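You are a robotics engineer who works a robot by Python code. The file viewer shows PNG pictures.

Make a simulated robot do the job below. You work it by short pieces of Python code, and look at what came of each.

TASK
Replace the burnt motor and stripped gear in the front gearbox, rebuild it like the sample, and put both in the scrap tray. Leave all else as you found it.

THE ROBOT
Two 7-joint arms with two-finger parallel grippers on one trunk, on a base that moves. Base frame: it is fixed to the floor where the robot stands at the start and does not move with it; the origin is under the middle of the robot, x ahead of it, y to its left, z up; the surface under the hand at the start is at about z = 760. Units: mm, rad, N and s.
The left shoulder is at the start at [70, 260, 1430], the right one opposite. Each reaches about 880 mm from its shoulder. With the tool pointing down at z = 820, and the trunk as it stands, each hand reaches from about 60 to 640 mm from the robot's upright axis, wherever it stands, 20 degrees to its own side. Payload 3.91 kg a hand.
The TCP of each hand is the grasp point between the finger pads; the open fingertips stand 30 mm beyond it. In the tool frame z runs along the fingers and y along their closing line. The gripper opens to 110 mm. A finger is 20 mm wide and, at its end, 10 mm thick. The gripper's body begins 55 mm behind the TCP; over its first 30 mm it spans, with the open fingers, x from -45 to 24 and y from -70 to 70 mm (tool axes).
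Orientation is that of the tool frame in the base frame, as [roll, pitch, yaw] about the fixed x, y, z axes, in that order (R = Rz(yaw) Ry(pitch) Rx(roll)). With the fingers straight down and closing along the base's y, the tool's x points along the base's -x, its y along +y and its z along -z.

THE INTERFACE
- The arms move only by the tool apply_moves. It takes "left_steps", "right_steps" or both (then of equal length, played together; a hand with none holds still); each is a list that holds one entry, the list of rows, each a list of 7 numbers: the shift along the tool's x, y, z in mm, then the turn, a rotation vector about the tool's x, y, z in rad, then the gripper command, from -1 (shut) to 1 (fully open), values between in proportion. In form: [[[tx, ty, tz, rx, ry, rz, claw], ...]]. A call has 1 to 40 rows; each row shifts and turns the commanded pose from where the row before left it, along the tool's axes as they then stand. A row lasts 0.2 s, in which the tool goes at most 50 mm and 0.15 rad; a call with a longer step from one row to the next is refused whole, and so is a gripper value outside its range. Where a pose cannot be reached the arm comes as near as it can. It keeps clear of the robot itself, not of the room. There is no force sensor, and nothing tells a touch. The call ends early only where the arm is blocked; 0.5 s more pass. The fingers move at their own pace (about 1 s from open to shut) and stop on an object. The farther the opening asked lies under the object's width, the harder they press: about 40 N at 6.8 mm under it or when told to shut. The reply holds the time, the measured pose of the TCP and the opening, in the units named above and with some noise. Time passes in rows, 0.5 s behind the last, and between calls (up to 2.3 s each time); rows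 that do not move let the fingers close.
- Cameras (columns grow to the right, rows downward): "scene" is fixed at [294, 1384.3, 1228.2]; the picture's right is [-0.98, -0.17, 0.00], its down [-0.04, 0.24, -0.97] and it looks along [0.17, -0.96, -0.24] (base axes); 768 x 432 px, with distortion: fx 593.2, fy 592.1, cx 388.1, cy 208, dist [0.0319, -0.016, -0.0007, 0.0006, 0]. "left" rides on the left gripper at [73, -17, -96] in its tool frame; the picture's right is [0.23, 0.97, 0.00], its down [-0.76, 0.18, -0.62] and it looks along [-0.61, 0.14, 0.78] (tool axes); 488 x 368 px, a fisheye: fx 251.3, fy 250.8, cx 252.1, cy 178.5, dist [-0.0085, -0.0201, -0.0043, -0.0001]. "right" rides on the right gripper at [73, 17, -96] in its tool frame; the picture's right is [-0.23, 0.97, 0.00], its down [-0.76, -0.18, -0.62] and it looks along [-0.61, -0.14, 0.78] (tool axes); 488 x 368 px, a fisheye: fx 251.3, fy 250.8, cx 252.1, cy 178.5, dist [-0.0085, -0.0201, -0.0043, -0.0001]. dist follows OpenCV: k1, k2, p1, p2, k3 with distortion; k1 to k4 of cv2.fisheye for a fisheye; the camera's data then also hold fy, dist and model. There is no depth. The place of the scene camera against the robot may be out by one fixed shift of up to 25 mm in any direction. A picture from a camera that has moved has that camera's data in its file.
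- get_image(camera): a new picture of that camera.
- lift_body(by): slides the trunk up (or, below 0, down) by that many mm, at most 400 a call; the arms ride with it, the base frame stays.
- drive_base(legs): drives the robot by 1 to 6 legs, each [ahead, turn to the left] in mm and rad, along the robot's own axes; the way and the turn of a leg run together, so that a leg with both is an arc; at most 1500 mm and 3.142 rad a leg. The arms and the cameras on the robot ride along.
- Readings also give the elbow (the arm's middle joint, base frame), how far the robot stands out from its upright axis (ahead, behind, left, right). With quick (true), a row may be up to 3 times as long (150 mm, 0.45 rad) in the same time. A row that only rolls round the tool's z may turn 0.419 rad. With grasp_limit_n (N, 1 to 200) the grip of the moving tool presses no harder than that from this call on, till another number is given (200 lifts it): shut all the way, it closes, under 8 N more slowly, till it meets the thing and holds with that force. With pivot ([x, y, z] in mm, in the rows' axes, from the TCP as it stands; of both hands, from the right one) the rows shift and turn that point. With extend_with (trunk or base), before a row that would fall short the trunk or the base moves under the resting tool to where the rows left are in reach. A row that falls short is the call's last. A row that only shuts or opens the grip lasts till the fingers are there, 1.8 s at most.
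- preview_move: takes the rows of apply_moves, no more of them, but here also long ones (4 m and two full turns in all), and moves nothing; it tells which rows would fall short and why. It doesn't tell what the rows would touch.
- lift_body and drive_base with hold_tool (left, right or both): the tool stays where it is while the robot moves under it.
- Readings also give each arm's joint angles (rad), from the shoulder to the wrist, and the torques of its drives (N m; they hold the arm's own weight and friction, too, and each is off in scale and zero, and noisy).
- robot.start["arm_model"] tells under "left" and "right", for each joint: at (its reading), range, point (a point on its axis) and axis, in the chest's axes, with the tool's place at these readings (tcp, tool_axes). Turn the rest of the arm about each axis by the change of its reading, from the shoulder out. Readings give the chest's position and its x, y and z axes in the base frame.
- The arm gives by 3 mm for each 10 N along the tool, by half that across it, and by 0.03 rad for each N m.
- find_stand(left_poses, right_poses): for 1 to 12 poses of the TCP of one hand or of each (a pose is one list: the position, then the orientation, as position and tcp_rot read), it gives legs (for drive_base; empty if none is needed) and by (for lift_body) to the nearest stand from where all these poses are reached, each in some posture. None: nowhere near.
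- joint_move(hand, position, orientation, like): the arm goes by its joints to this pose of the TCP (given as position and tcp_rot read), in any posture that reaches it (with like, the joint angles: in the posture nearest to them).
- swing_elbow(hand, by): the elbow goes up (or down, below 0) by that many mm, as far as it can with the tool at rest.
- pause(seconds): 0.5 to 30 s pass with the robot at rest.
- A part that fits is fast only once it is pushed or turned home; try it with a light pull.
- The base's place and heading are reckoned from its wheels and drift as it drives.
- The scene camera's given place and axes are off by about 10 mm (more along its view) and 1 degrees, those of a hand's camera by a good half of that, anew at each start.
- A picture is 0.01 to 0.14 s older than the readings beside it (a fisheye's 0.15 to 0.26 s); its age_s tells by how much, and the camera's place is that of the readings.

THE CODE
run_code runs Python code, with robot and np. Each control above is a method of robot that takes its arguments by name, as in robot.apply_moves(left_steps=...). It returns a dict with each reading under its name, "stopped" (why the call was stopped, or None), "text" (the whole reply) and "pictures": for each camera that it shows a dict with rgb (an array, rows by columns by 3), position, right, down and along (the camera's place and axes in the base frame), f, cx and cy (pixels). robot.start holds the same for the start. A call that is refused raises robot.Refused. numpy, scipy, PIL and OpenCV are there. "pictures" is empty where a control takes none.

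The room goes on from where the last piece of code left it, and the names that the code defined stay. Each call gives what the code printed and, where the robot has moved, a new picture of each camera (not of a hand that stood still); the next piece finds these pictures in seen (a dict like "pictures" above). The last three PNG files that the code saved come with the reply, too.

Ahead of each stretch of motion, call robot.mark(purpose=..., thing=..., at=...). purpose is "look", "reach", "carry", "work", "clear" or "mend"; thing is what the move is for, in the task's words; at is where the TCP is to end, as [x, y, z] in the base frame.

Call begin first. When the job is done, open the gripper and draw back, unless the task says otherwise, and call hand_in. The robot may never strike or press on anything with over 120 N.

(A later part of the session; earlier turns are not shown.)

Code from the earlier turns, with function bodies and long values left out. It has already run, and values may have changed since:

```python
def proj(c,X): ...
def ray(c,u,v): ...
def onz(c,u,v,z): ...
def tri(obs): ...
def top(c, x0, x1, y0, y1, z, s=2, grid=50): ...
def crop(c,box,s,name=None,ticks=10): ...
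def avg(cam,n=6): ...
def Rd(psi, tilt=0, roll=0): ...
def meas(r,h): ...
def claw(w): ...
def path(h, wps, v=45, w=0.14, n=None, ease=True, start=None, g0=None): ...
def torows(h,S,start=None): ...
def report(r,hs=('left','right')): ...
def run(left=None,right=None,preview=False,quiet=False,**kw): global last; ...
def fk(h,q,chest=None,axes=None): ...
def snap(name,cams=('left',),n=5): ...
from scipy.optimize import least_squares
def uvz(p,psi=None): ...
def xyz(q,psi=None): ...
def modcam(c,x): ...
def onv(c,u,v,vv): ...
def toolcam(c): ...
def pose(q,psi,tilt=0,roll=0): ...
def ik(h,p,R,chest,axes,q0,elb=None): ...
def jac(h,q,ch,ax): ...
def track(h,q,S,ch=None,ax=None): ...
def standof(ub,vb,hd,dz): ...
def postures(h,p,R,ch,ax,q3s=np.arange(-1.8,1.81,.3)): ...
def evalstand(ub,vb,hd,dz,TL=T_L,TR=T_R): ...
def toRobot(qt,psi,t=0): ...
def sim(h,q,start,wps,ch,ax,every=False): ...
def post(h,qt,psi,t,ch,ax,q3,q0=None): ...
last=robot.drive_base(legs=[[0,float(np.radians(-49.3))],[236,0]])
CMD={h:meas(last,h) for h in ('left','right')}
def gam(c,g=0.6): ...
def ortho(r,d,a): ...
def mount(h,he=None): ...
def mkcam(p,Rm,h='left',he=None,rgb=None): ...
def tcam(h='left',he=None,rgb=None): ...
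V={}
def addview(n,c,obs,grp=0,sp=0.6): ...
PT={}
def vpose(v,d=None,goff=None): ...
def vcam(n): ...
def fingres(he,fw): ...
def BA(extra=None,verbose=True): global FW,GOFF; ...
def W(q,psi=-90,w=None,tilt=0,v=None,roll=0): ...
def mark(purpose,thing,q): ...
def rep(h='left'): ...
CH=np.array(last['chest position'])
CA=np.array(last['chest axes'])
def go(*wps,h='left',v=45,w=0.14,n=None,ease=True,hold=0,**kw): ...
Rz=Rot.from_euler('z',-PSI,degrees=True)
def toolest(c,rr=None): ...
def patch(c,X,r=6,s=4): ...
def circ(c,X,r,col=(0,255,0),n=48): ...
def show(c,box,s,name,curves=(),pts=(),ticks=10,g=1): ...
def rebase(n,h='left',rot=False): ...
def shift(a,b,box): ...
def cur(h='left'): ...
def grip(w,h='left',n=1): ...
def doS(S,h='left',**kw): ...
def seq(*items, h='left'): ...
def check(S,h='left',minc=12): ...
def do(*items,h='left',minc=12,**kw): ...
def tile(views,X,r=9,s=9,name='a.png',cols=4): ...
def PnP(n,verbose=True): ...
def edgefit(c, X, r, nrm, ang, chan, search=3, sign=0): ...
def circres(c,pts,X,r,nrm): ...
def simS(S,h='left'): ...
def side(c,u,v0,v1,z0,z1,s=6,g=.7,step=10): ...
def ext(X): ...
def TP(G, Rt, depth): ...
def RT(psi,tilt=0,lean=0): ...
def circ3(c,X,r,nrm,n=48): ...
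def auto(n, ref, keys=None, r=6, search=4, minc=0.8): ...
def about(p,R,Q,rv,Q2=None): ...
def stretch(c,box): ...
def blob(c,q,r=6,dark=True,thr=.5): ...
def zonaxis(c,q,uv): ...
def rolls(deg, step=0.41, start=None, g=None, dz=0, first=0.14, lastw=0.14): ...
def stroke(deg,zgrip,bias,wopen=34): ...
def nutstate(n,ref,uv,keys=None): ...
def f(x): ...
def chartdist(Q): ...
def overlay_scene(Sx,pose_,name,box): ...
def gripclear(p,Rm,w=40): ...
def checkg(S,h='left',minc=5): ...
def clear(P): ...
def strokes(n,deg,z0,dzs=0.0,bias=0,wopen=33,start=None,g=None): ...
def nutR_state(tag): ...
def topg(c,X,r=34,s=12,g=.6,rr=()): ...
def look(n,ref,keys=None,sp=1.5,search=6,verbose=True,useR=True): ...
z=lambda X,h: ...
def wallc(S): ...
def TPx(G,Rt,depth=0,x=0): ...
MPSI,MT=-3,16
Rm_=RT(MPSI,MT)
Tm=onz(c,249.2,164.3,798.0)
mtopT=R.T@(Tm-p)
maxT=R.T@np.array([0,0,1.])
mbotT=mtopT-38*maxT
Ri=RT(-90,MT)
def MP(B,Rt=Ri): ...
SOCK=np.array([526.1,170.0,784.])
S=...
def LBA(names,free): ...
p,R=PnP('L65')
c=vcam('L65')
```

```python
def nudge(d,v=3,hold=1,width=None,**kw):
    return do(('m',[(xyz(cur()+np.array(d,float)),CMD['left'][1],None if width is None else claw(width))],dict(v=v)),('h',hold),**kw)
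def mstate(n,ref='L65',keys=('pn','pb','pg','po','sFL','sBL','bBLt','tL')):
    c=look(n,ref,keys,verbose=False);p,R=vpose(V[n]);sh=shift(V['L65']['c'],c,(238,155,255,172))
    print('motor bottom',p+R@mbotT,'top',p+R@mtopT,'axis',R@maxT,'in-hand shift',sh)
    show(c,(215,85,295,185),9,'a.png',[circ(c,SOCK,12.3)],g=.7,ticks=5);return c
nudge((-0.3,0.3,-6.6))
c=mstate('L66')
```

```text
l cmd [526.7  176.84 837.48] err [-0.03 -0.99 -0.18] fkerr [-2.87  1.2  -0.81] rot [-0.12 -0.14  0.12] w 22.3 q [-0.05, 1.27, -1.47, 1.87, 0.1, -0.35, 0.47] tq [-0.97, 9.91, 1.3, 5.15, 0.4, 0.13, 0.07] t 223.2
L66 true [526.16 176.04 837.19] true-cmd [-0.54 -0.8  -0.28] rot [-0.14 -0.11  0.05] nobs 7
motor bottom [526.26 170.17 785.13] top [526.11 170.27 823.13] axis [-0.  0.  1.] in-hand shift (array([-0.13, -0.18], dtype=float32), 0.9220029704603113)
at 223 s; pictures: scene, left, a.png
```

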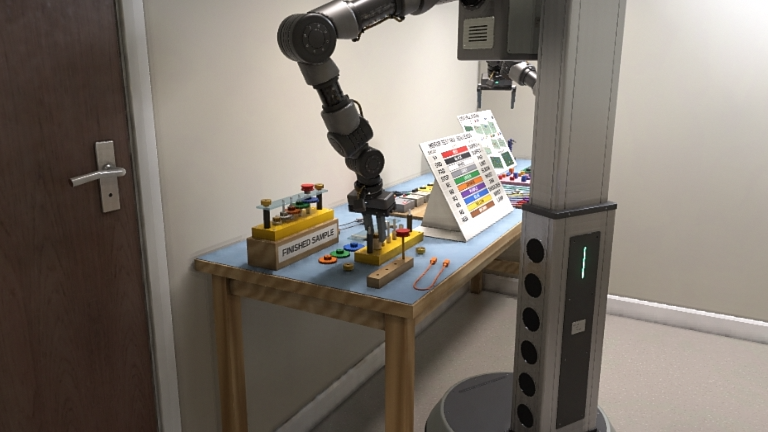

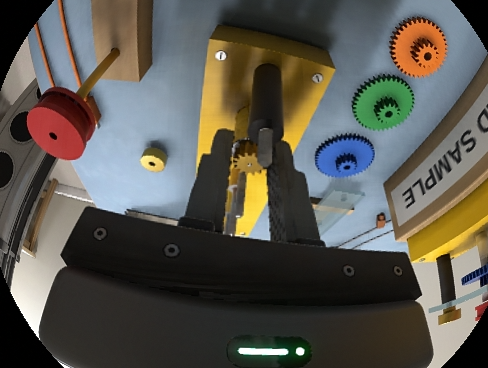

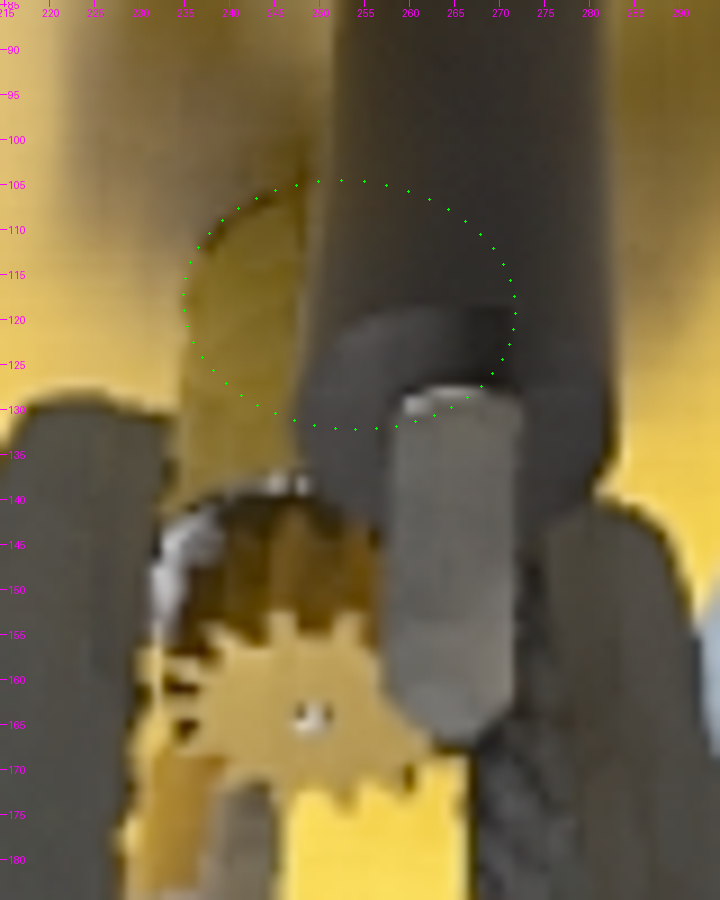

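```python
mark('work','spare motor',cur()+[0,0,-22])
nudge((0,-0.2,-5),v=1.5)
c=mstate('L67','L66',('pn','pb','pg','po','sFL','sBL','bBLt'))
```

```text
l cmd [526.7  176.64 832.48] err [-0.36 -2.05  0.02] fkerr [-1.18  1.   -0.24] rot [-0.49 -0.39  0.18] w 22.3 q [-0.05, 1.26, -1.47, 1.85, 0.11, -0.34, 0.47] tq [-1.98, 10.22, -0.19, 3.07, -0.09, -0.39, 0.01] t 224.5
L67 true [525.94 175.4  832.33] true-cmd [-0.75 -1.24 -0.15] rot [-0.48 -0.27  0.08] nobs 7
motor bottom [526.2  169.23 780.3 ] top [525.94 169.55 818.3 ] axis [-0.01  0.01  1.  ] in-hand shift (array([-0.09, -0.1 ], dtype=float32), 0.9606121416600251)
at 225 s; pictures: scene, left, a.png
```

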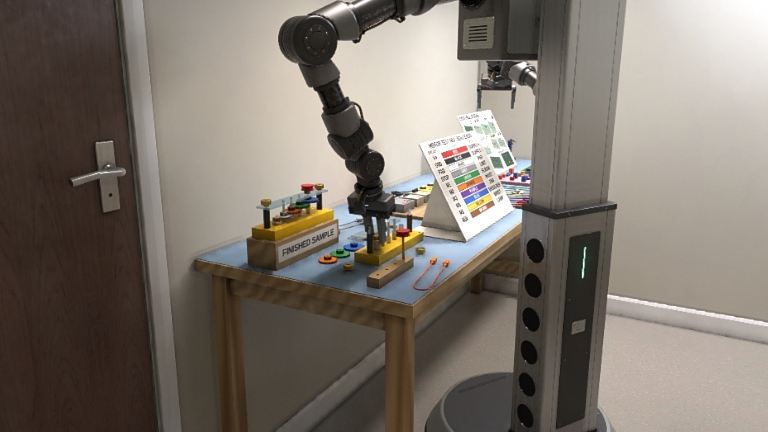

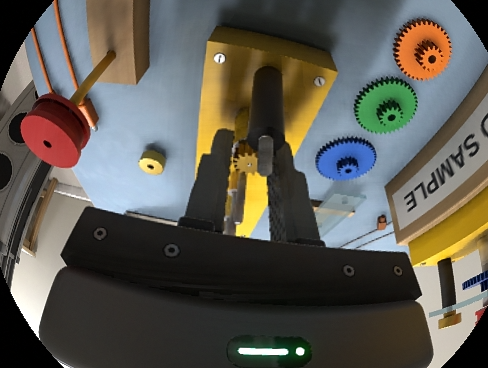

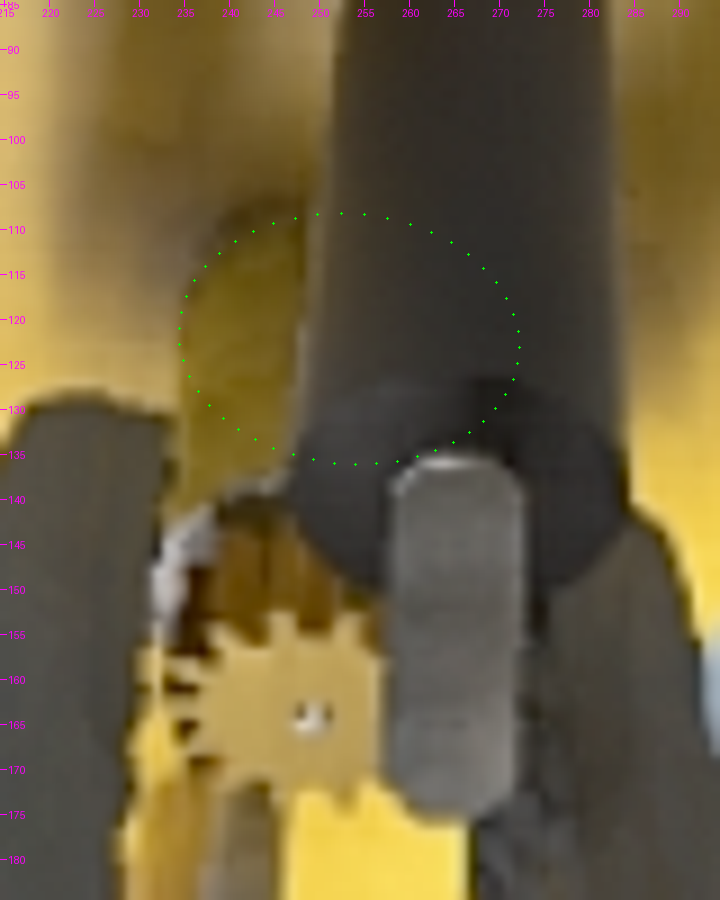

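```python
def tqavg(n=12,h='left'):
    return np.mean([robot.get_image(camera=h)[h+'_joint torques'] for i in range(n)],0)
r=robot.get_image(camera='left');print([k for k in r])
try:
    t1=tqavg();print(t1)
except Exception as e: print(e);t1=np.array(last['left_joint torques'])
P,Rt,J=jac('left',np.array(last['left_joint angles']),CH,CA)
t0=np.array([-0.93, 9.7, 1.13, 4.9, 0.43, 0.15, 0.05])
Jv=(Rz.as_matrix()@J[:3])/1000;Jw=Rz.as_matrix()@J[3:]
print(np.round(Jv,3));print(np.round(Jw,2))
wgt=1/np.array([.6,.6,.6,.5,.1,.1,.05])
rb=(vpose(V['L67'])[1]@mbotT)/1000;Jb=Jv+np.cross(Jw.T,rb).T
F=np.linalg.lstsq(Jb.T*wgt[:,None],-(t1-t0)*wgt,rcond=None)[0];print('force on the motor foot',F,Jb.T@F+(t1-t0))
s,=snap('S67',('scene',));crop(s,(350,200,420,270),12,'c.png',5)
```

```text
['stopped', 'text', 'taken', 'pictures']
'left_joint torques'
[[ 0.52  0.31  0.46 -0.23  0.23 -0.09 -0.  ]
 [-0.31  0.51 -0.25 -0.4  -0.11 -0.16 -0.  ]
 [ 0.05  0.16  0.05  0.19  0.03  0.05 -0.  ]]
[[-0.51  0.86 -0.48 -0.87 -0.43 -0.89 -0.01]
 [-0.86 -0.51 -0.83  0.49 -0.71  0.43  0.28]
 [ 0.   -0.05  0.3  -0.05  0.56 -0.13  0.96]]
force on the motor foot [ 0.44 -2.05  3.72] [ 0.08  0.11 -0.34 -0.3   0.01  0.04 -0.04]
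at 225 s; pictures: c.png
```

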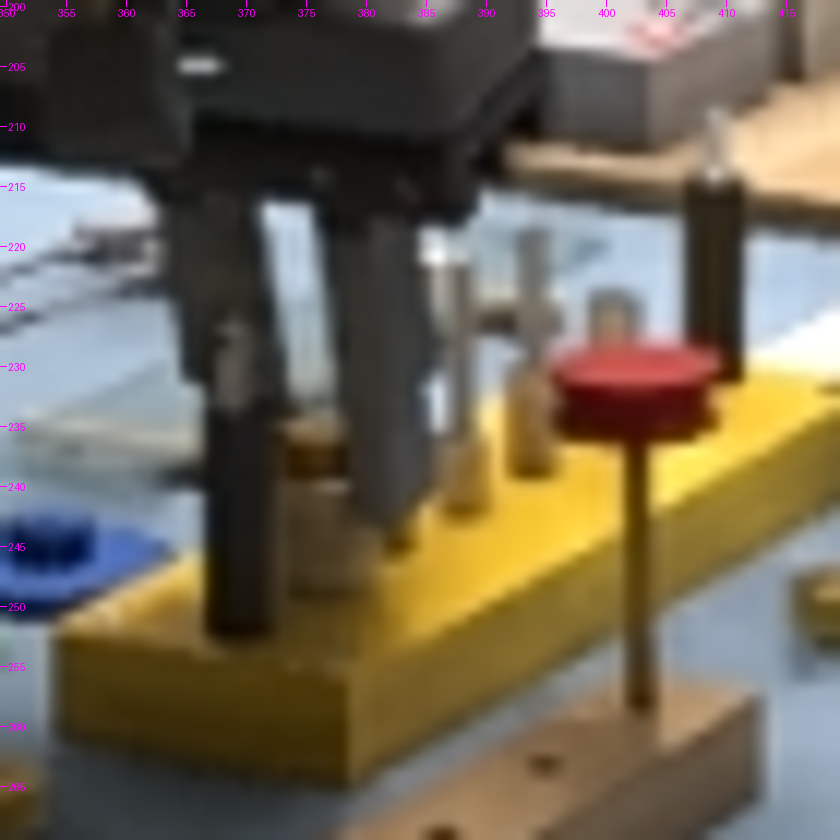

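```python
def force(t0,tip):
    P,Rt,J=jac('left',np.array(last['left_joint angles']),CH,CA);t1=np.array(last['left_joint torques'])
    Jv=(Rz.as_matrix()@J[:3])/1000;Jw=Rz.as_matrix()@J[3:];wgt=1/np.array([.6,.6,.6,.5,.1,.1,.05])
    rb=(Rz*CMD['left'][1]).apply(tip)/1000;Jb=Jv+np.cross(Jw.T,rb).T
    F=np.linalg.lstsq(Jb.T*wgt[:,None],-(t1-t0)*wgt,rcond=None)[0];print('force',F,'res',Jb.T@F+(t1-t0));return F
nudge((0.1,-0.8,-10),v=2.5)
c=mstate('L68','L66',('pn','pb','pg','po','sFL','sBL','bBLt'));force(t0,mbotT)
```

```text
l cmd [526.8  175.84 822.48] err [-0.8  -0.84  0.12] fkerr [-2.55  0.6  -0.9 ] rot [-0.28 -0.25  0.18] w 22.3 q [-0.05, 1.24, -1.47, 1.82, 0.1, -0.34, 0.47] tq [-2.37, 9.74, 0.08, 3.71, 0.07, -0.05, 0.02] t 226.0
L68 true [525.55 175.16 821.79] true-cmd [-1.25 -0.69 -0.68] rot [-0.2  -0.15  0.08] nobs 7
Traceback (most recent call last):
  File "code118", line 7, in <module>
    c=mstate('L68','L66',('pn','pb','pg','po','sFL','sBL','bBLt'));force(t0,mbotT)
  File "code115", line 4, in mstate
    c=look(n,ref,keys,verbose=False);p,R=vpose(V[n]);sh=shift(V['L65']['c'],c,(238,155,255,172))
                                                        ~~~~~^^^^^^^^^^^^^^^^^^^^^^^^^^^^^^^^^^^
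  File "code30", line 6, in shift
    M=np.eye(2,3,dtype=np.float32);cc,M=cv2.findTransformECC(A,B,M,cv2.MOTION_TRANSLATION,(3,100,1e-5),None,3);return M[:,2],cc
                                        ~~~~~~~~~~~~~~~~~~~~^^^^^^^^^^^^^^^^^^^^^^^^^^^^^^^^^^^^^^^^^^^^^^^^^^
cv2.error: OpenCV(4.12.0) /io/opencv/modules/video/src/ecc.cpp:574: error: (-7:Iterations do not converge) NaN encountered. in function 'findTransformECC'
at 226 s; pictures: scene, left
```

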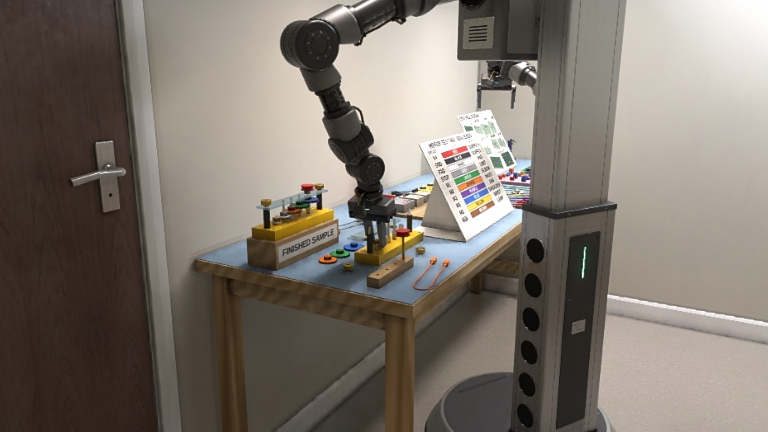

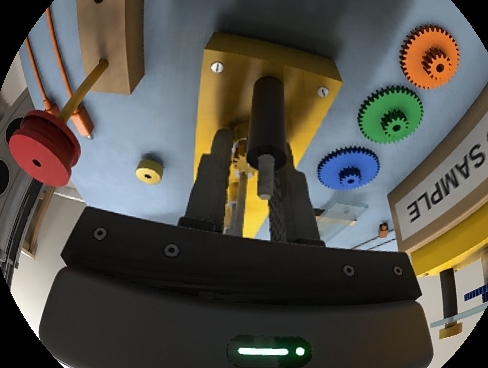

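```python
def mstate(n,ref='L66',keys=('pn','pb','pg','po','sFL','sBL','bBLt')):
    c=look(n,ref,keys,verbose=False);p,R=vpose(V[n])
    print('motor bottom',p+R@mbotT,'top',p+R@mtopT,'axis',R@maxT)
    show(c,(215,100,295,200),9,'a.png',[circ(c,SOCK,12.3)],g=.6,ticks=5);return c
force(t0,mbotT)
nudge((0.2,-0.1,-11),v=2.2)
c=mstate('L69');force(t0,mbotT)
s,=snap('S69',('scene',));crop(s,(350,200,420,270),12,'c.png',5)
```

```text
force [ 0.7  -0.98  2.4 ] res [-0.58  0.1  -0.3  -0.47  0.05  0.05 -0.04]
l cmd [527.   175.74 811.48] err [-1.   -0.42  4.92] fkerr [-1.81  0.7   3.78] rot [-0.21 -0.07  0.16] w 22.3 q [-0.05, 1.22, -1.47, 1.8, 0.09, -0.32, 0.47] tq [-0.39, 8.35, 1.85, 2.02, 0.52, -0.52, 0.03] t 227.7
L69 true [525.75 175.05 815.94] true-cmd [-1.25 -0.69  4.46] rot [-0.1  -0.02  0.08] nobs 7
motor bottom [525.78 169.22 763.87] top [525.69 169.29 801.87] axis [-0.  0.  1.]
force [-1.74  0.48 11.95] res [ 0.02  0.16  0.33 -0.35 -0.02  0.04 -0.  ]
at 228 s; pictures: scene, left, a.png, c.png
```

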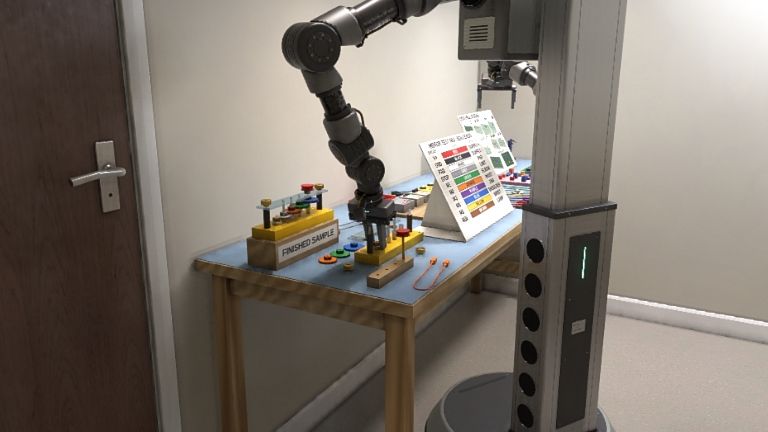

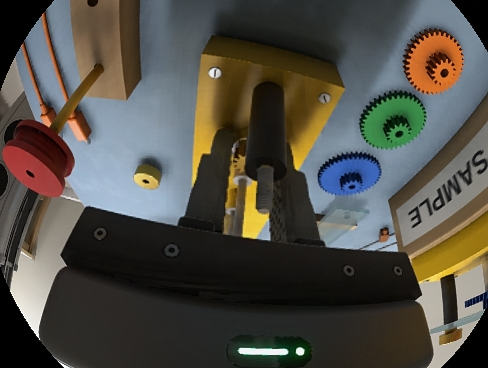

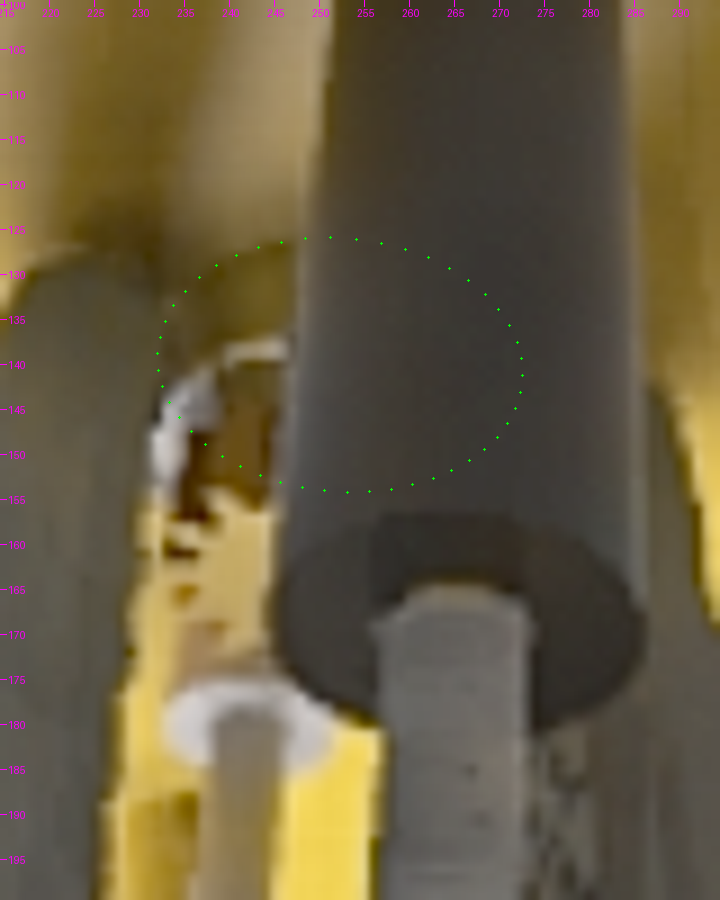

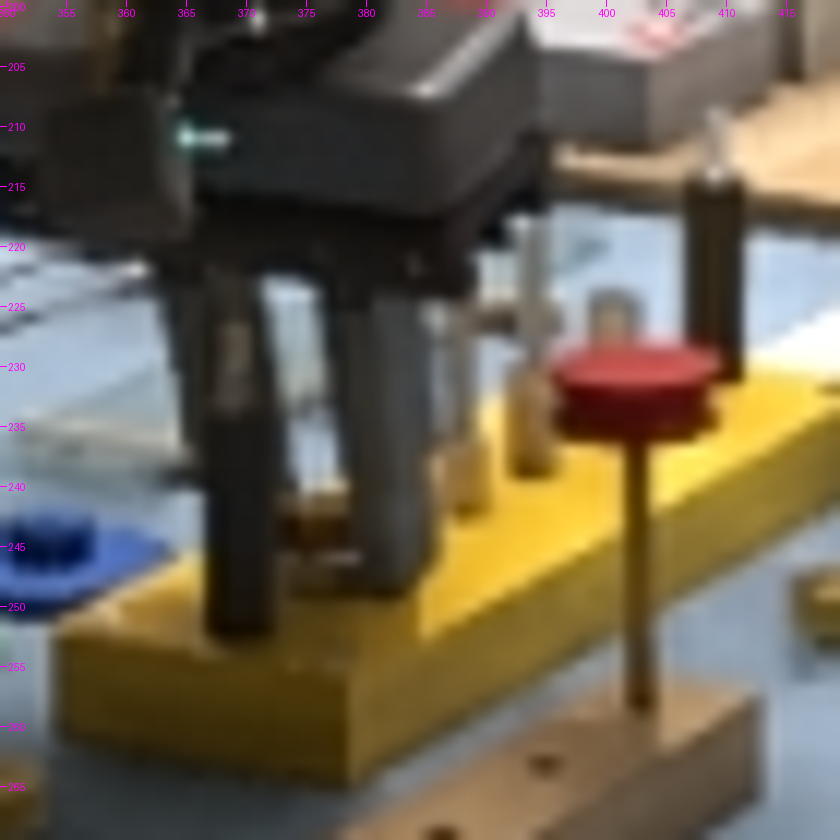

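```python
nudge((0,0,-3),v=1.5)
c=mstate('L70','L69');force(t0,mbotT)
nudge((0,0,9.3),v=2.4)
c=mstate('L71','L69');force(t0,mbotT)
print(shift(V['L69']['c'],V['L71']['c'],(229,136,244,170)))
```

```text
l cmd [527.   175.74 808.48] err [-1.   -0.42  7.82] fkerr [-1.36  1.78  6.22] rot [-0.2  -0.08  0.18] w 22.3 q [-0.05, 1.22, -1.46, 1.79, 0.09, -0.32, 0.47] tq [-1.15, 7.07, 0.36, -0.52, -0.07, -0.93, 0.03] t 228.6
L70 true [525.75 175.06 815.91] true-cmd [-1.24 -0.68  7.43] rot [-0.11 -0.04  0.09] nobs 7
motor bottom [525.8  169.22 763.84] top [525.7  169.29 801.84] axis [-0.  0.  1.]
force [-0.99  0.13 21.61] res [ 0.32  0.45 -0.17 -1.08 -0.02  0.13 -0.01]
l cmd [527.   175.74 817.78] err [-0.01 -2.52 -0.98] fkerr [-1.51  0.89 -0.72] rot [-0.17 -0.29  0.13] w 22.3 q [-0.05, 1.23, -1.46, 1.8, 0.09, -0.33, 0.47] tq [-1.06, 9.93, 1.44, 4.85, 0.39, 0.06, 0.02] t 230.0
L71 true [526.38 175.09 815.92] true-cmd [-0.62 -0.65 -1.86] rot [-0.12 -0.18  0.09] nobs 7
motor bottom [526.55 169.25 763.85] top [526.36 169.33 801.85] axis [-0.01  0.    1.  ]
force [-0.08 -0.37 -0.13] res [-0.06 -0.03  0.36  0.11 -0.02 -0.01 -0.03]
(array([-0.18, -0.15], dtype=float32), 0.956200840285864)
at 230 s; pictures: scene, a.png
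```

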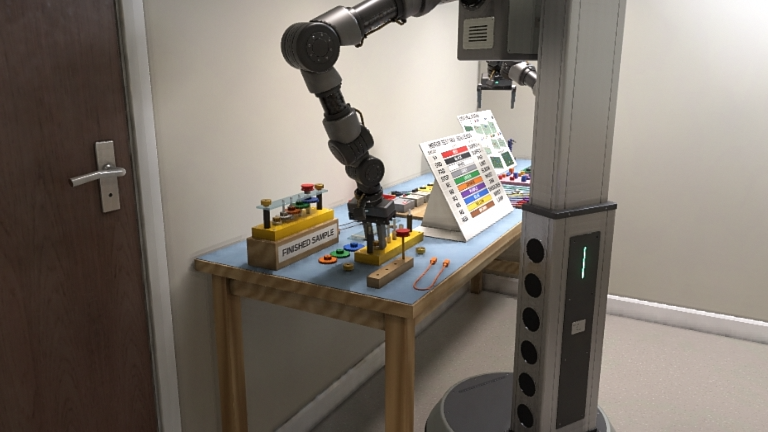

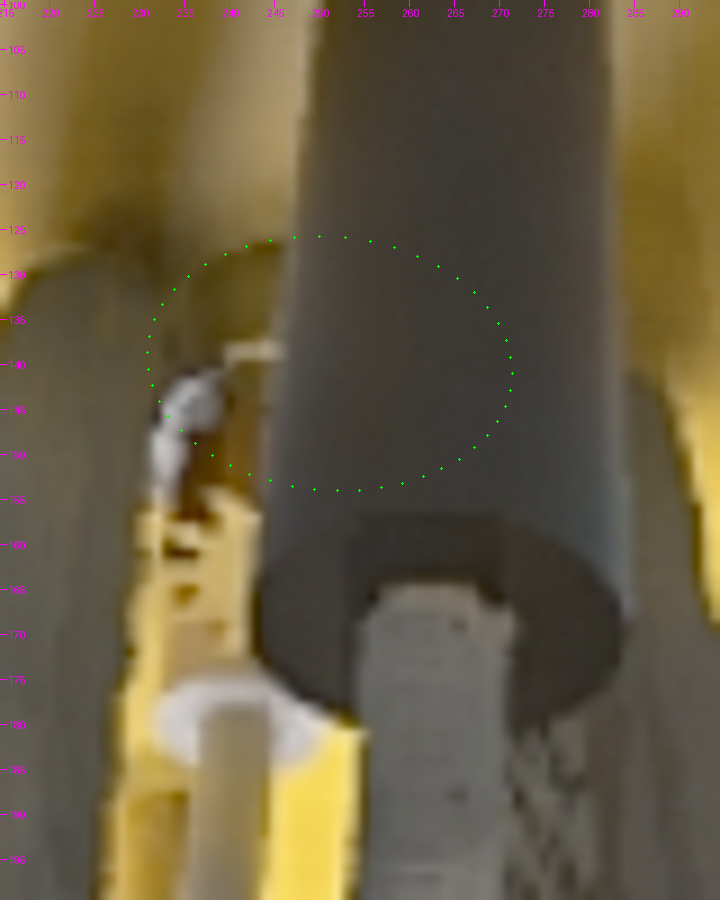

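```python
nudge((0,0,1.5),v=1.5,hold=2)
c=mstate('L72','L71');force(t0,mbotT)
print(shift(V['L71']['c'],V['L72']['c'],(229,136,243,170)))
```

```text
l cmd [527.   175.74 819.28] err [ 0.67 -1.04 -0.58] fkerr [-2.09  1.05 -1.39] rot [-0.19 -0.22  0.11] w 22.3 q [-0.05, 1.23, -1.46, 1.81, 0.09, -0.33, 0.47] tq [-0.06, 9.85, 1.38, 4.39, 0.35, 0.15, 0.04] t 230.8
L72 true [526.14 175.09 817.68] true-cmd [-0.86 -0.65 -1.6 ] rot [-0.13 -0.15  0.07] nobs 7
motor bottom [526.29 169.24 765.62] top [526.11 169.32 803.62] axis [-0.  0.  1.]
force [-0.06  0.02  0.83] res [ 0.87  0.27  0.26 -0.34 -0.07  0.05 -0.01]
(array([ 0.  , -0.04], dtype=float32), 0.9883339626420931)
at 231 s; pictures: scene, a.png
```

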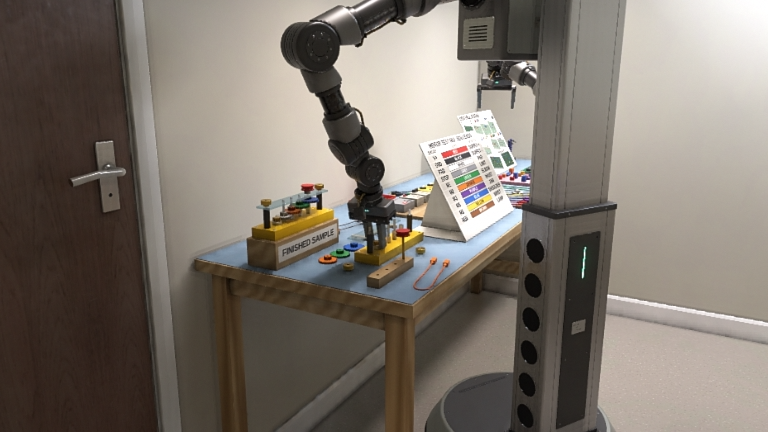

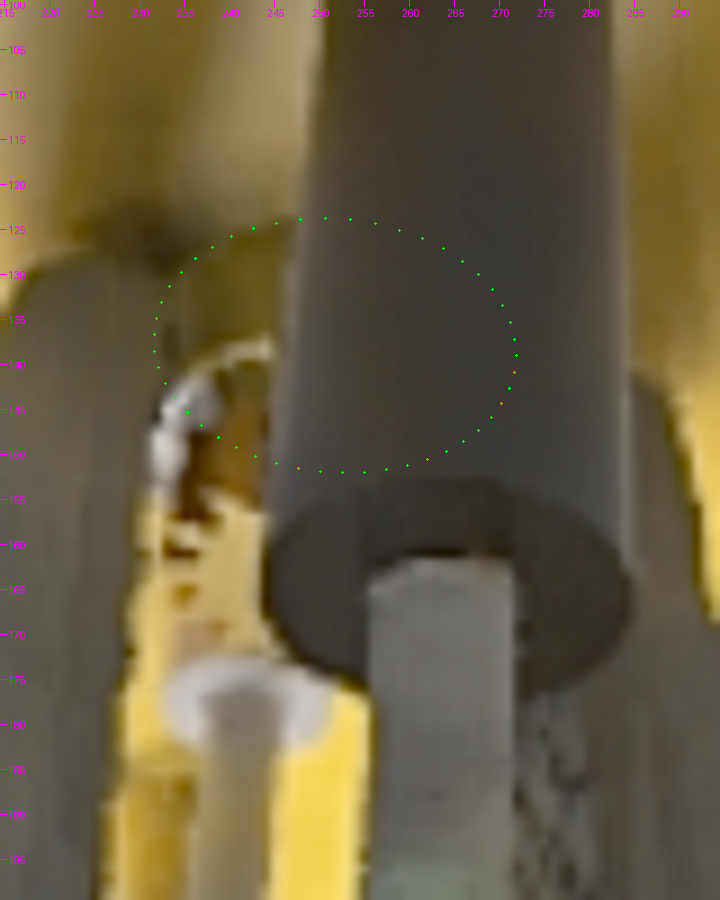

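```python
mark('mend','spare motor',(527,170.8,817.6))
do(('g',32),('m',[W((527.1,170.8,818.4),-90,32)],dict(v=8,w=.1)),('h',1))
c=look('L73','L58',['pn','pg','po','sBL','m'],verbose=True)
V['L73']['obs'].pop('m',None);auto('L73','L57',['pb','sFL']);PnP('L73');c=vcam('L73')
q=blob(c,proj(c,np.array([526.2,169.8,802])),3,False);print(q,zonaxis(c,q,(526.2,169.8)))
c0=vcam('L58');q0=blob(c0,(249.7,164.1),3,False);print(q0,zonaxis(c0,q0,(526.2,169.8)))
show(c,(215,115,295,195),10,'a.png',[circ(c,SOCK,12.3),circ(c,SOCK+[0,0,7.5],12)],g=.6,ticks=5)
show(c0,(215,115,295,195),10,'b.png',[circ(c0,SOCK,12.3),circ(c0,SOCK+[0,0,7.5],12)],g=.6,ticks=5)
```

```text
l cmd [527.1 170.8 818.4] err [-1.14 -0.95 -0.1 ] fkerr [-2.44  2.05 -1.1 ] rot [-0.41 -0.25  0.19] w 32.2 q [0.05, 1.17, -1.44, 1.89, -0.23, -0.71, 0.64] tq [1.85, 8.13, 1.8, 5.27, -0.03, -0.12, 0.09] t 232.4
L73 pose [526.03 169.8  817.4 ] d [ 0.64 -1.66 -0.21 -0.78  0.72  0.88] res {'pn': [0.1, 0.4], 'pg': [-0.0, -0.0], 'sBL': [0.5, -0.2], 'po': [-0.3, -0.1]}
L73 true [526.03 169.8  817.4 ] true-cmd [-1.07 -1.   -1.  ] rot [-0.44 -0.1   0.13] nobs 4
L73 pose [526.02 169.81 817.49] d [ 0.63 -1.65 -0.12 -0.95  0.55  1.  ] res {'pn': [0.1, 0.3], 'pg': [-0.1, -0.1], 'sBL': [0.4, -0.3], 'po': [-0.4, -0.1], 'pb': [0.1, 0.2]}
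(248.01223602484473, 160.2685403726708) (np.float64(800.8602304282917), array([-1.26, -0.25]))
(249.98259554507473, 164.1879886191782) (np.float64(801.9423150609244), array([0.11, 0.02]))
at 232 s; pictures: scene, left, a.png, b.png
```

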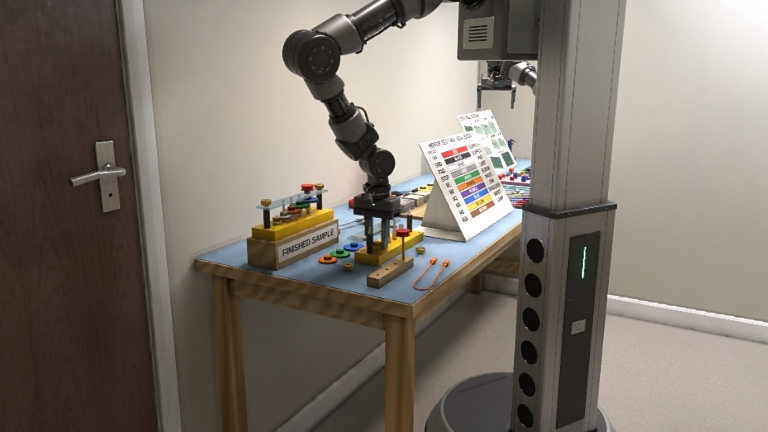

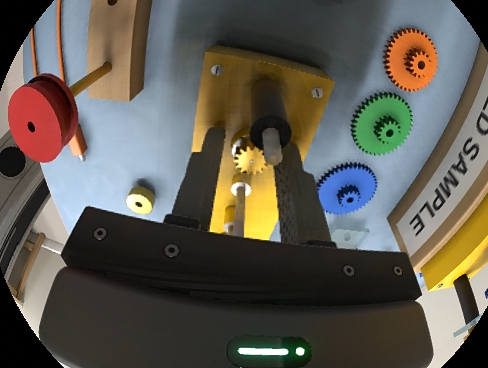

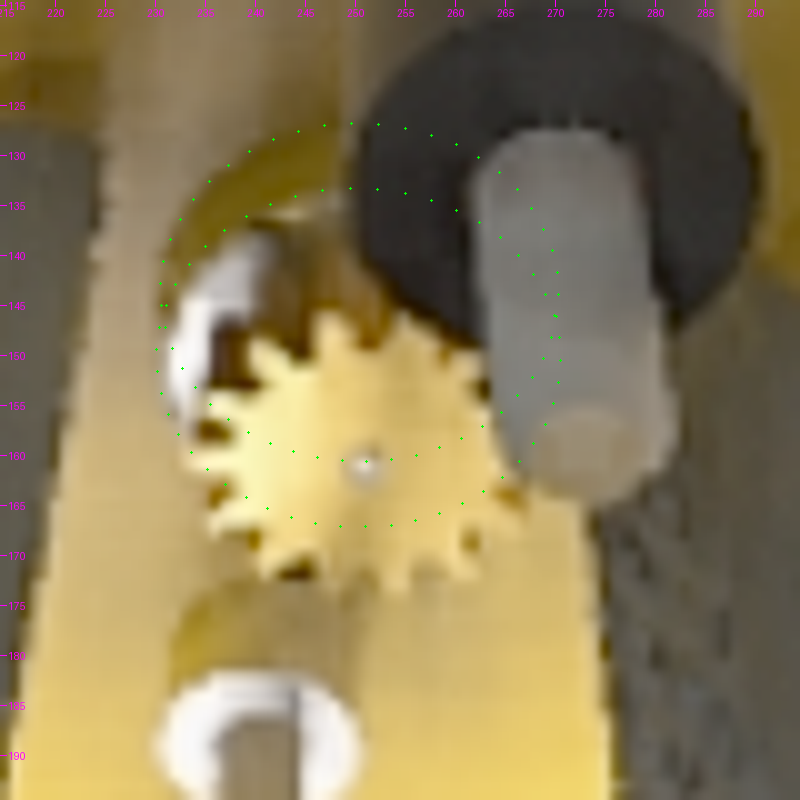

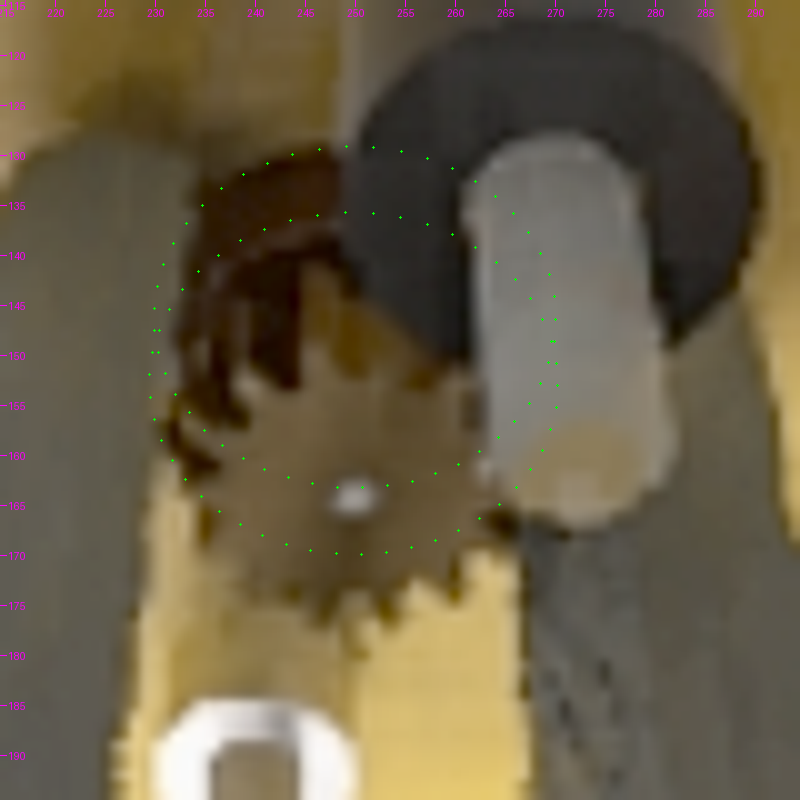

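```python
print('new',zonaxis(vcam('L73'),(251.0,160.9),(526.2,169.8)),'old',zonaxis(c0,(249.8,164.1),(526.2,169.8)))
t0v=np.array([1.9,8.3,1.9,5.15,0.0,-0.09,0.1])
mark('work','spare motor',(527,170.8,810))
do(('m',[W((527.2,170.8,817.6),-90,30)],dict(v=8)),('g',0),('h',1))
c=look('L74','L73',['pn','pg','po','sBL','pb'],verbose=False);force(t0v,[0,0,50])
nudge((0,0,-7.5),v=2,hold=2)
c=look('L75','L73',['pn','pg','po','sBL','pb'],verbose=False);force(t0v,[0,0,50])
print(shift(V['L74']['c'],V['L75']['c'],(236,150,260,175)))
show(c,(215,115,295,195),10,'a.png',[circ(c,SOCK,12.3),circ(c,SOCK+[0,0,7.5],12)],g=.6,ticks=5)
```

```text
new (np.float64(801.4077049008794), array([0.39, 0.09])) old (np.float64(801.8608274631102), array([0.01, 0.  ]))
l cmd [527.2 170.8 817.6] err [ 0.4  -0.85 -0.8 ] fkerr [-2.56  0.97 -1.45] rot [-0.22  0.04  0.12] w 22.4 q [0.06, 1.17, -1.44, 1.89, -0.24, -0.71, 0.65] tq [1.65, 8.7, 2.48, 5.12, 0.06, -0.07, 0.07] t 233.8
L74 true [526.27 169.93 816.06] true-cmd [-0.93 -0.87 -1.54] rot [-0.16  0.08  0.03] nobs 5
force [-0.19  0.08 -0.76] res [-0.43  0.26  0.43 -0.15  0.01  0.03 -0.03]
l cmd [527.2 170.8 810.1] err [ 0.4  -1.16  6.5 ] fkerr [-1.2   0.68  5.29] rot [-0.16 -0.17  0.11] w 22.4 q [0.06, 1.16, -1.43, 1.89, -0.24, -0.71, 0.65] tq [-0.21, 5.64, 1.45, 2.22, 0.31, 0.3, 0.08] t 235.3
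L75 true [526.34 169.65 815.85] true-cmd [-0.86 -1.15  5.75] rot [-0.02 -0.1   0.03] nobs 5
force [ 0.11  1.47 18.16] res [-1.57  1.04  0.03 -0.32  0.12  0.09 -0.02]
(array([-0.05, -0.03], dtype=float32), 0.997418062206836)
at 235 s; pictures: scene, left, a.png
```

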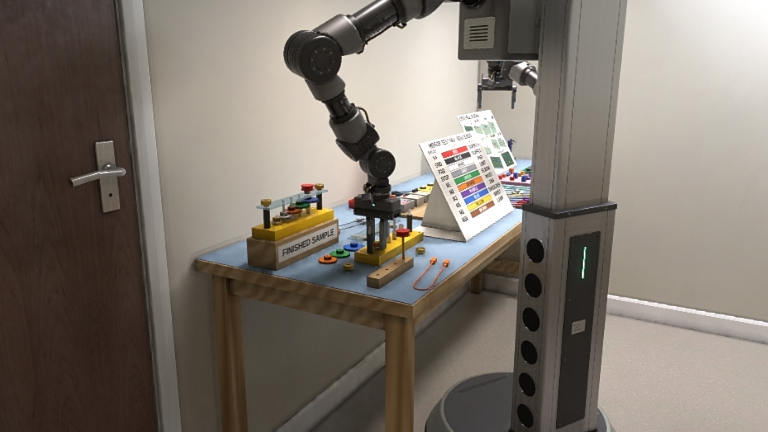

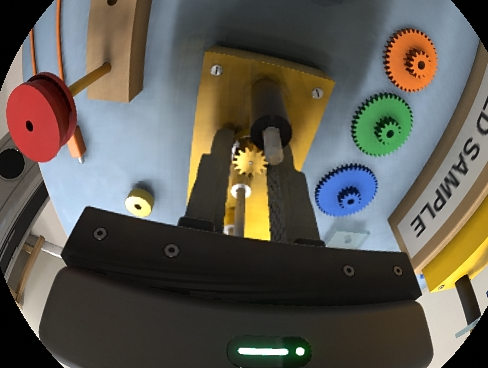

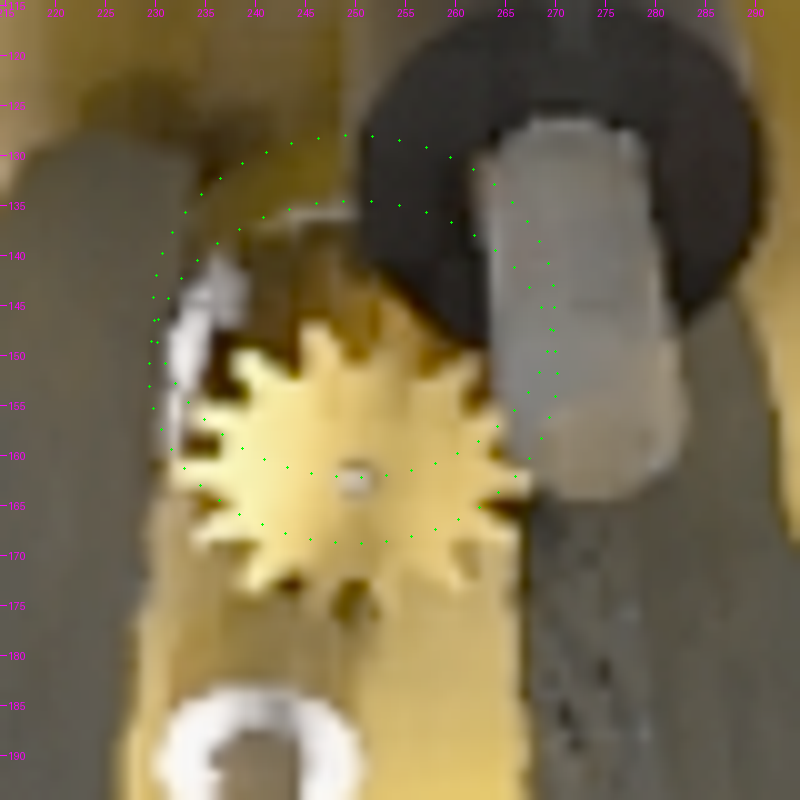

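```python
nudge((0,0,9.1),v=2.3,hold=2)
c=look('L76','L75',['pn','pg','po','sBL','pb'],verbose=False);force(t0v,[0,0,50])
print(shift(V['L75']['c'],V['L76']['c'],(236,150,260,175)))
show(c,(215,115,295,195),10,'a.png',[circ(c,SOCK,12.3),circ(c,SOCK+[0,0,7.5],12)],g=.6,ticks=5)
```

```text
l cmd [527.2 170.8 819.2] err [-0.35 -0.77 -0.3 ] fkerr [-1.5   1.27 -0.95] rot [-0.19 -0.14  0.15] w 22.4 q [0.06, 1.17, -1.43, 1.9, -0.24, -0.72, 0.65] tq [1.83, 9.31, 2.14, 5.1, 0.0, -0.16, 0.12] t 236.8
L76 true [526.19 170.01 818.28] true-cmd [-1.01 -0.79 -0.92] rot [-0.18  0.01  0.05] nobs 5
force [-0.25 -0.41 -2.15] res [-0.19  0.36  0.14 -0.2   0.01  0.04  0.02]
(array([0.19, 0.05], dtype=float32), 0.9722508179744205)
at 237 s; pictures: scene, a.png
```

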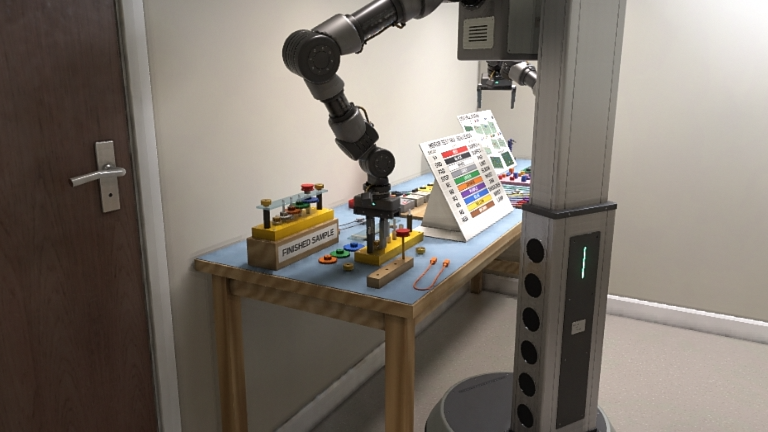

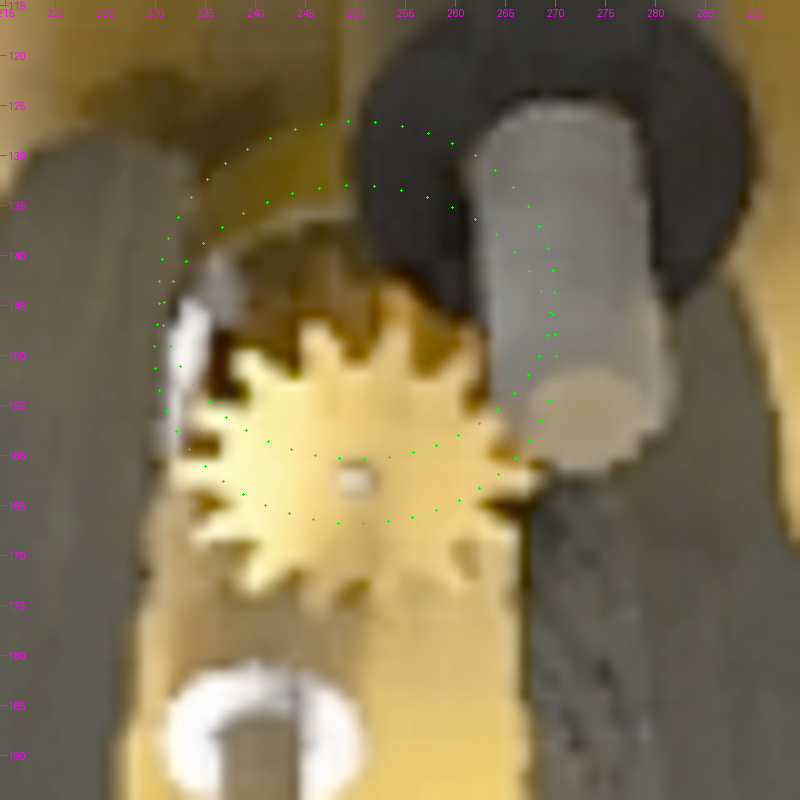

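```python
p75,R75=vpose(V['L75']);mb2=R75.T@(np.array([526.25,169.8,763.5])-p75)
mark('mend','spare motor',(527.2,170.8,840))
nudge((0,0,21),v=7,hold=1)
c=look('L77','L76',['pn','pg','po','sBL','pb'],verbose=False);auto('L77','L57',['sFL']);p,R=PnP('L77');print('foot',p+R@mb2)
show(vcam('L77'),(215,95,295,185),10,'a.png',[circ(vcam('L77'),SOCK,12.3)],g=.6,ticks=5)
```

```text
l cmd [527.2 170.8 840.2] err [ 1.22 -1.43 -0.9 ] fkerr [-0.98 -0.26 -0.99] rot [-0.29 -0.14  0.16] w 22.4 q [0.06, 1.21, -1.42, 1.97, -0.27, -0.74, 0.68] tq [0.89, 8.77, 2.16, 5.79, 0.18, -0.02, -0.04] t 237.9
L77 true [526.91 169.01 837.29] true-cmd [-0.29 -1.79 -2.91] rot [-0.22 -0.04  0.09] nobs 5
L77 pose [526.93 169.04 837.28] d [-0.15 -0.79 -1.98 -0.04  0.18 -0.52] res {'pn': [-0.1, -0.1], 'pg': [-0.1, 0.1], 'sBL': [0.4, 0.3], 'po': [-0.1, 0.0], 'pb': [-0.1, -0.1], 'sFL': [0.1, -0.2]}
foot [526.78 169.01 784.94]
at 238 s; pictures: scene, left, a.png
```

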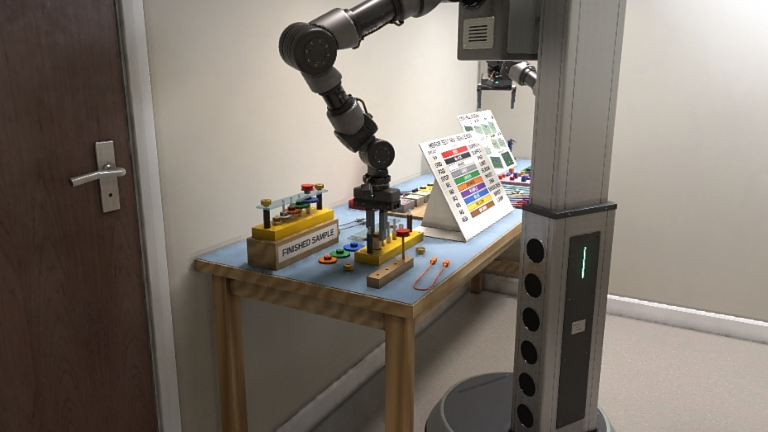

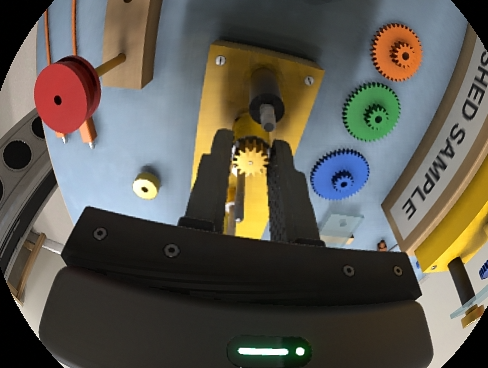

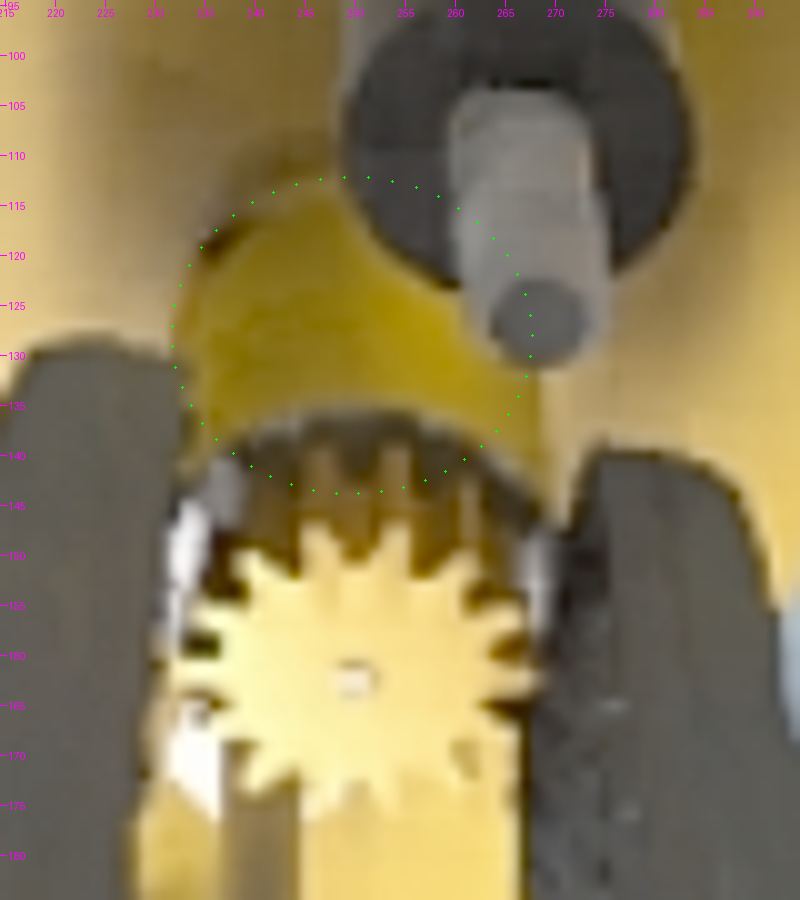

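```python
do(('m',[W((527.2,170.8,850),-90)],dict(v=7)),('m',[W((527.1,170.8,838.6),-90)],dict(v=4)),('h',1))
c=look('L78','L77',verbose=False);p,R=vpose(V['L78']);print('foot',p+R@mb2)
```

```text
l cmd [527.1 170.8 838.6] err [ 1.1   0.92 -1.7 ] fkerr [-1.68  1.64 -0.6 ] rot [-0.26 -0.11  0.12] w 22.4 q [0.05, 1.21, -1.42, 1.97, -0.26, -0.74, 0.67] tq [1.15, 8.63, 2.16, 5.42, 0.13, 0.02, 0.02] t 239.6
L78 true [526.15 170.5  838.82] true-cmd [-0.95 -0.3   0.22] rot [-0.22  0.04  0.1 ] nobs 6
foot [525.92 170.47 786.47]
at 240 s; pictures: scene
```

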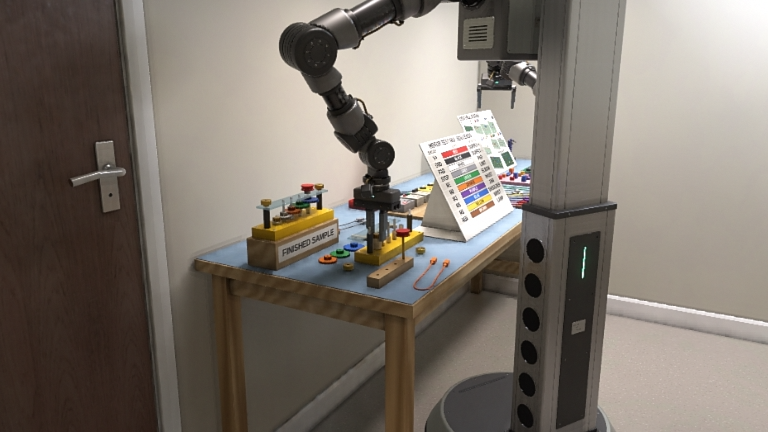

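```python
mark('work','spare motor',(527.2,170.5,806))
do(('m',[W((527.3,170.2,837),-90),W((527.3,170.3,831),-90)],dict(v=1.6)),('h',1))
c=look('L79','L77',verbose=False);p,R=vpose(V['L79']);foot=p+R@mb2;print('foot',foot);F=force(np.array([1.3,8.6,2.1,5.4,0.1,0,0.03]),[0,0,52])
if foot[2]<780.5 and F[2]<7:
    do(('m',[W((527.2,170.6,817),-90,v=4),W((527.2,170.7,806),-90,v=2.5)]),('h',3))
    c=look('L80','L75',verbose=False);force(t0v,[0,0,50])
    print(shift(V['L75']['c'],V['L80']['c'],(236,150,260,175)))
    show(c,(215,115,295,195),10,'a.png',[circ(c,SOCK,12.3),circ(c,SOCK+[0,0,7.5],12)],g=.6,ticks=5)
```

```text
l cmd [527.3 170.3 831. ] err [ 1.32 -0.23 -0.5 ] fkerr [-1.5   1.83 -0.29] rot [-0.18 -0.03  0.11] w 22.4 q [0.05, 1.2, -1.42, 1.94, -0.26, -0.73, 0.66] tq [0.75, 9.4, 2.79, 4.97, 0.18, -0.19, 0.1] t 241.1
L79 true [526.94 170.03 830.75] true-cmd [-0.36 -0.27 -0.25] rot [-0.17  0.07  0.03] nobs 6
foot [526.68 170.05 778.41]
force [-0.69 -0.55 -0.23] res [-0.77  0.22  0.5  -0.07  0.03  0.02  0.07]
l cmd [527.2 170.7 806. ] err [ 1.86 -1.02  8.6 ] fkerr [0.02 1.6  7.46] rot [-0.13 -0.21  0.16] w 22.4 q [0.05, 1.16, -1.42, 1.88, -0.25, -0.71, 0.64] tq [-0.13, 4.6, 0.25, 0.62, 0.2, 0.34, 0.13] t 243.6
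L80 true [526.72 169.76 814.16] true-cmd [-0.48 -0.94  8.16] rot [-0.11 -0.1  -0.02] nobs 5
force [ 0.38  1.27 26.24] res [-0.82  1.27 -0.59 -0.51  0.11  0.13  0.03]
(array([-0.13,  1.44], dtype=float32), 0.9607124490304192)
at 244 s; pictures: scene, left, a.png
```

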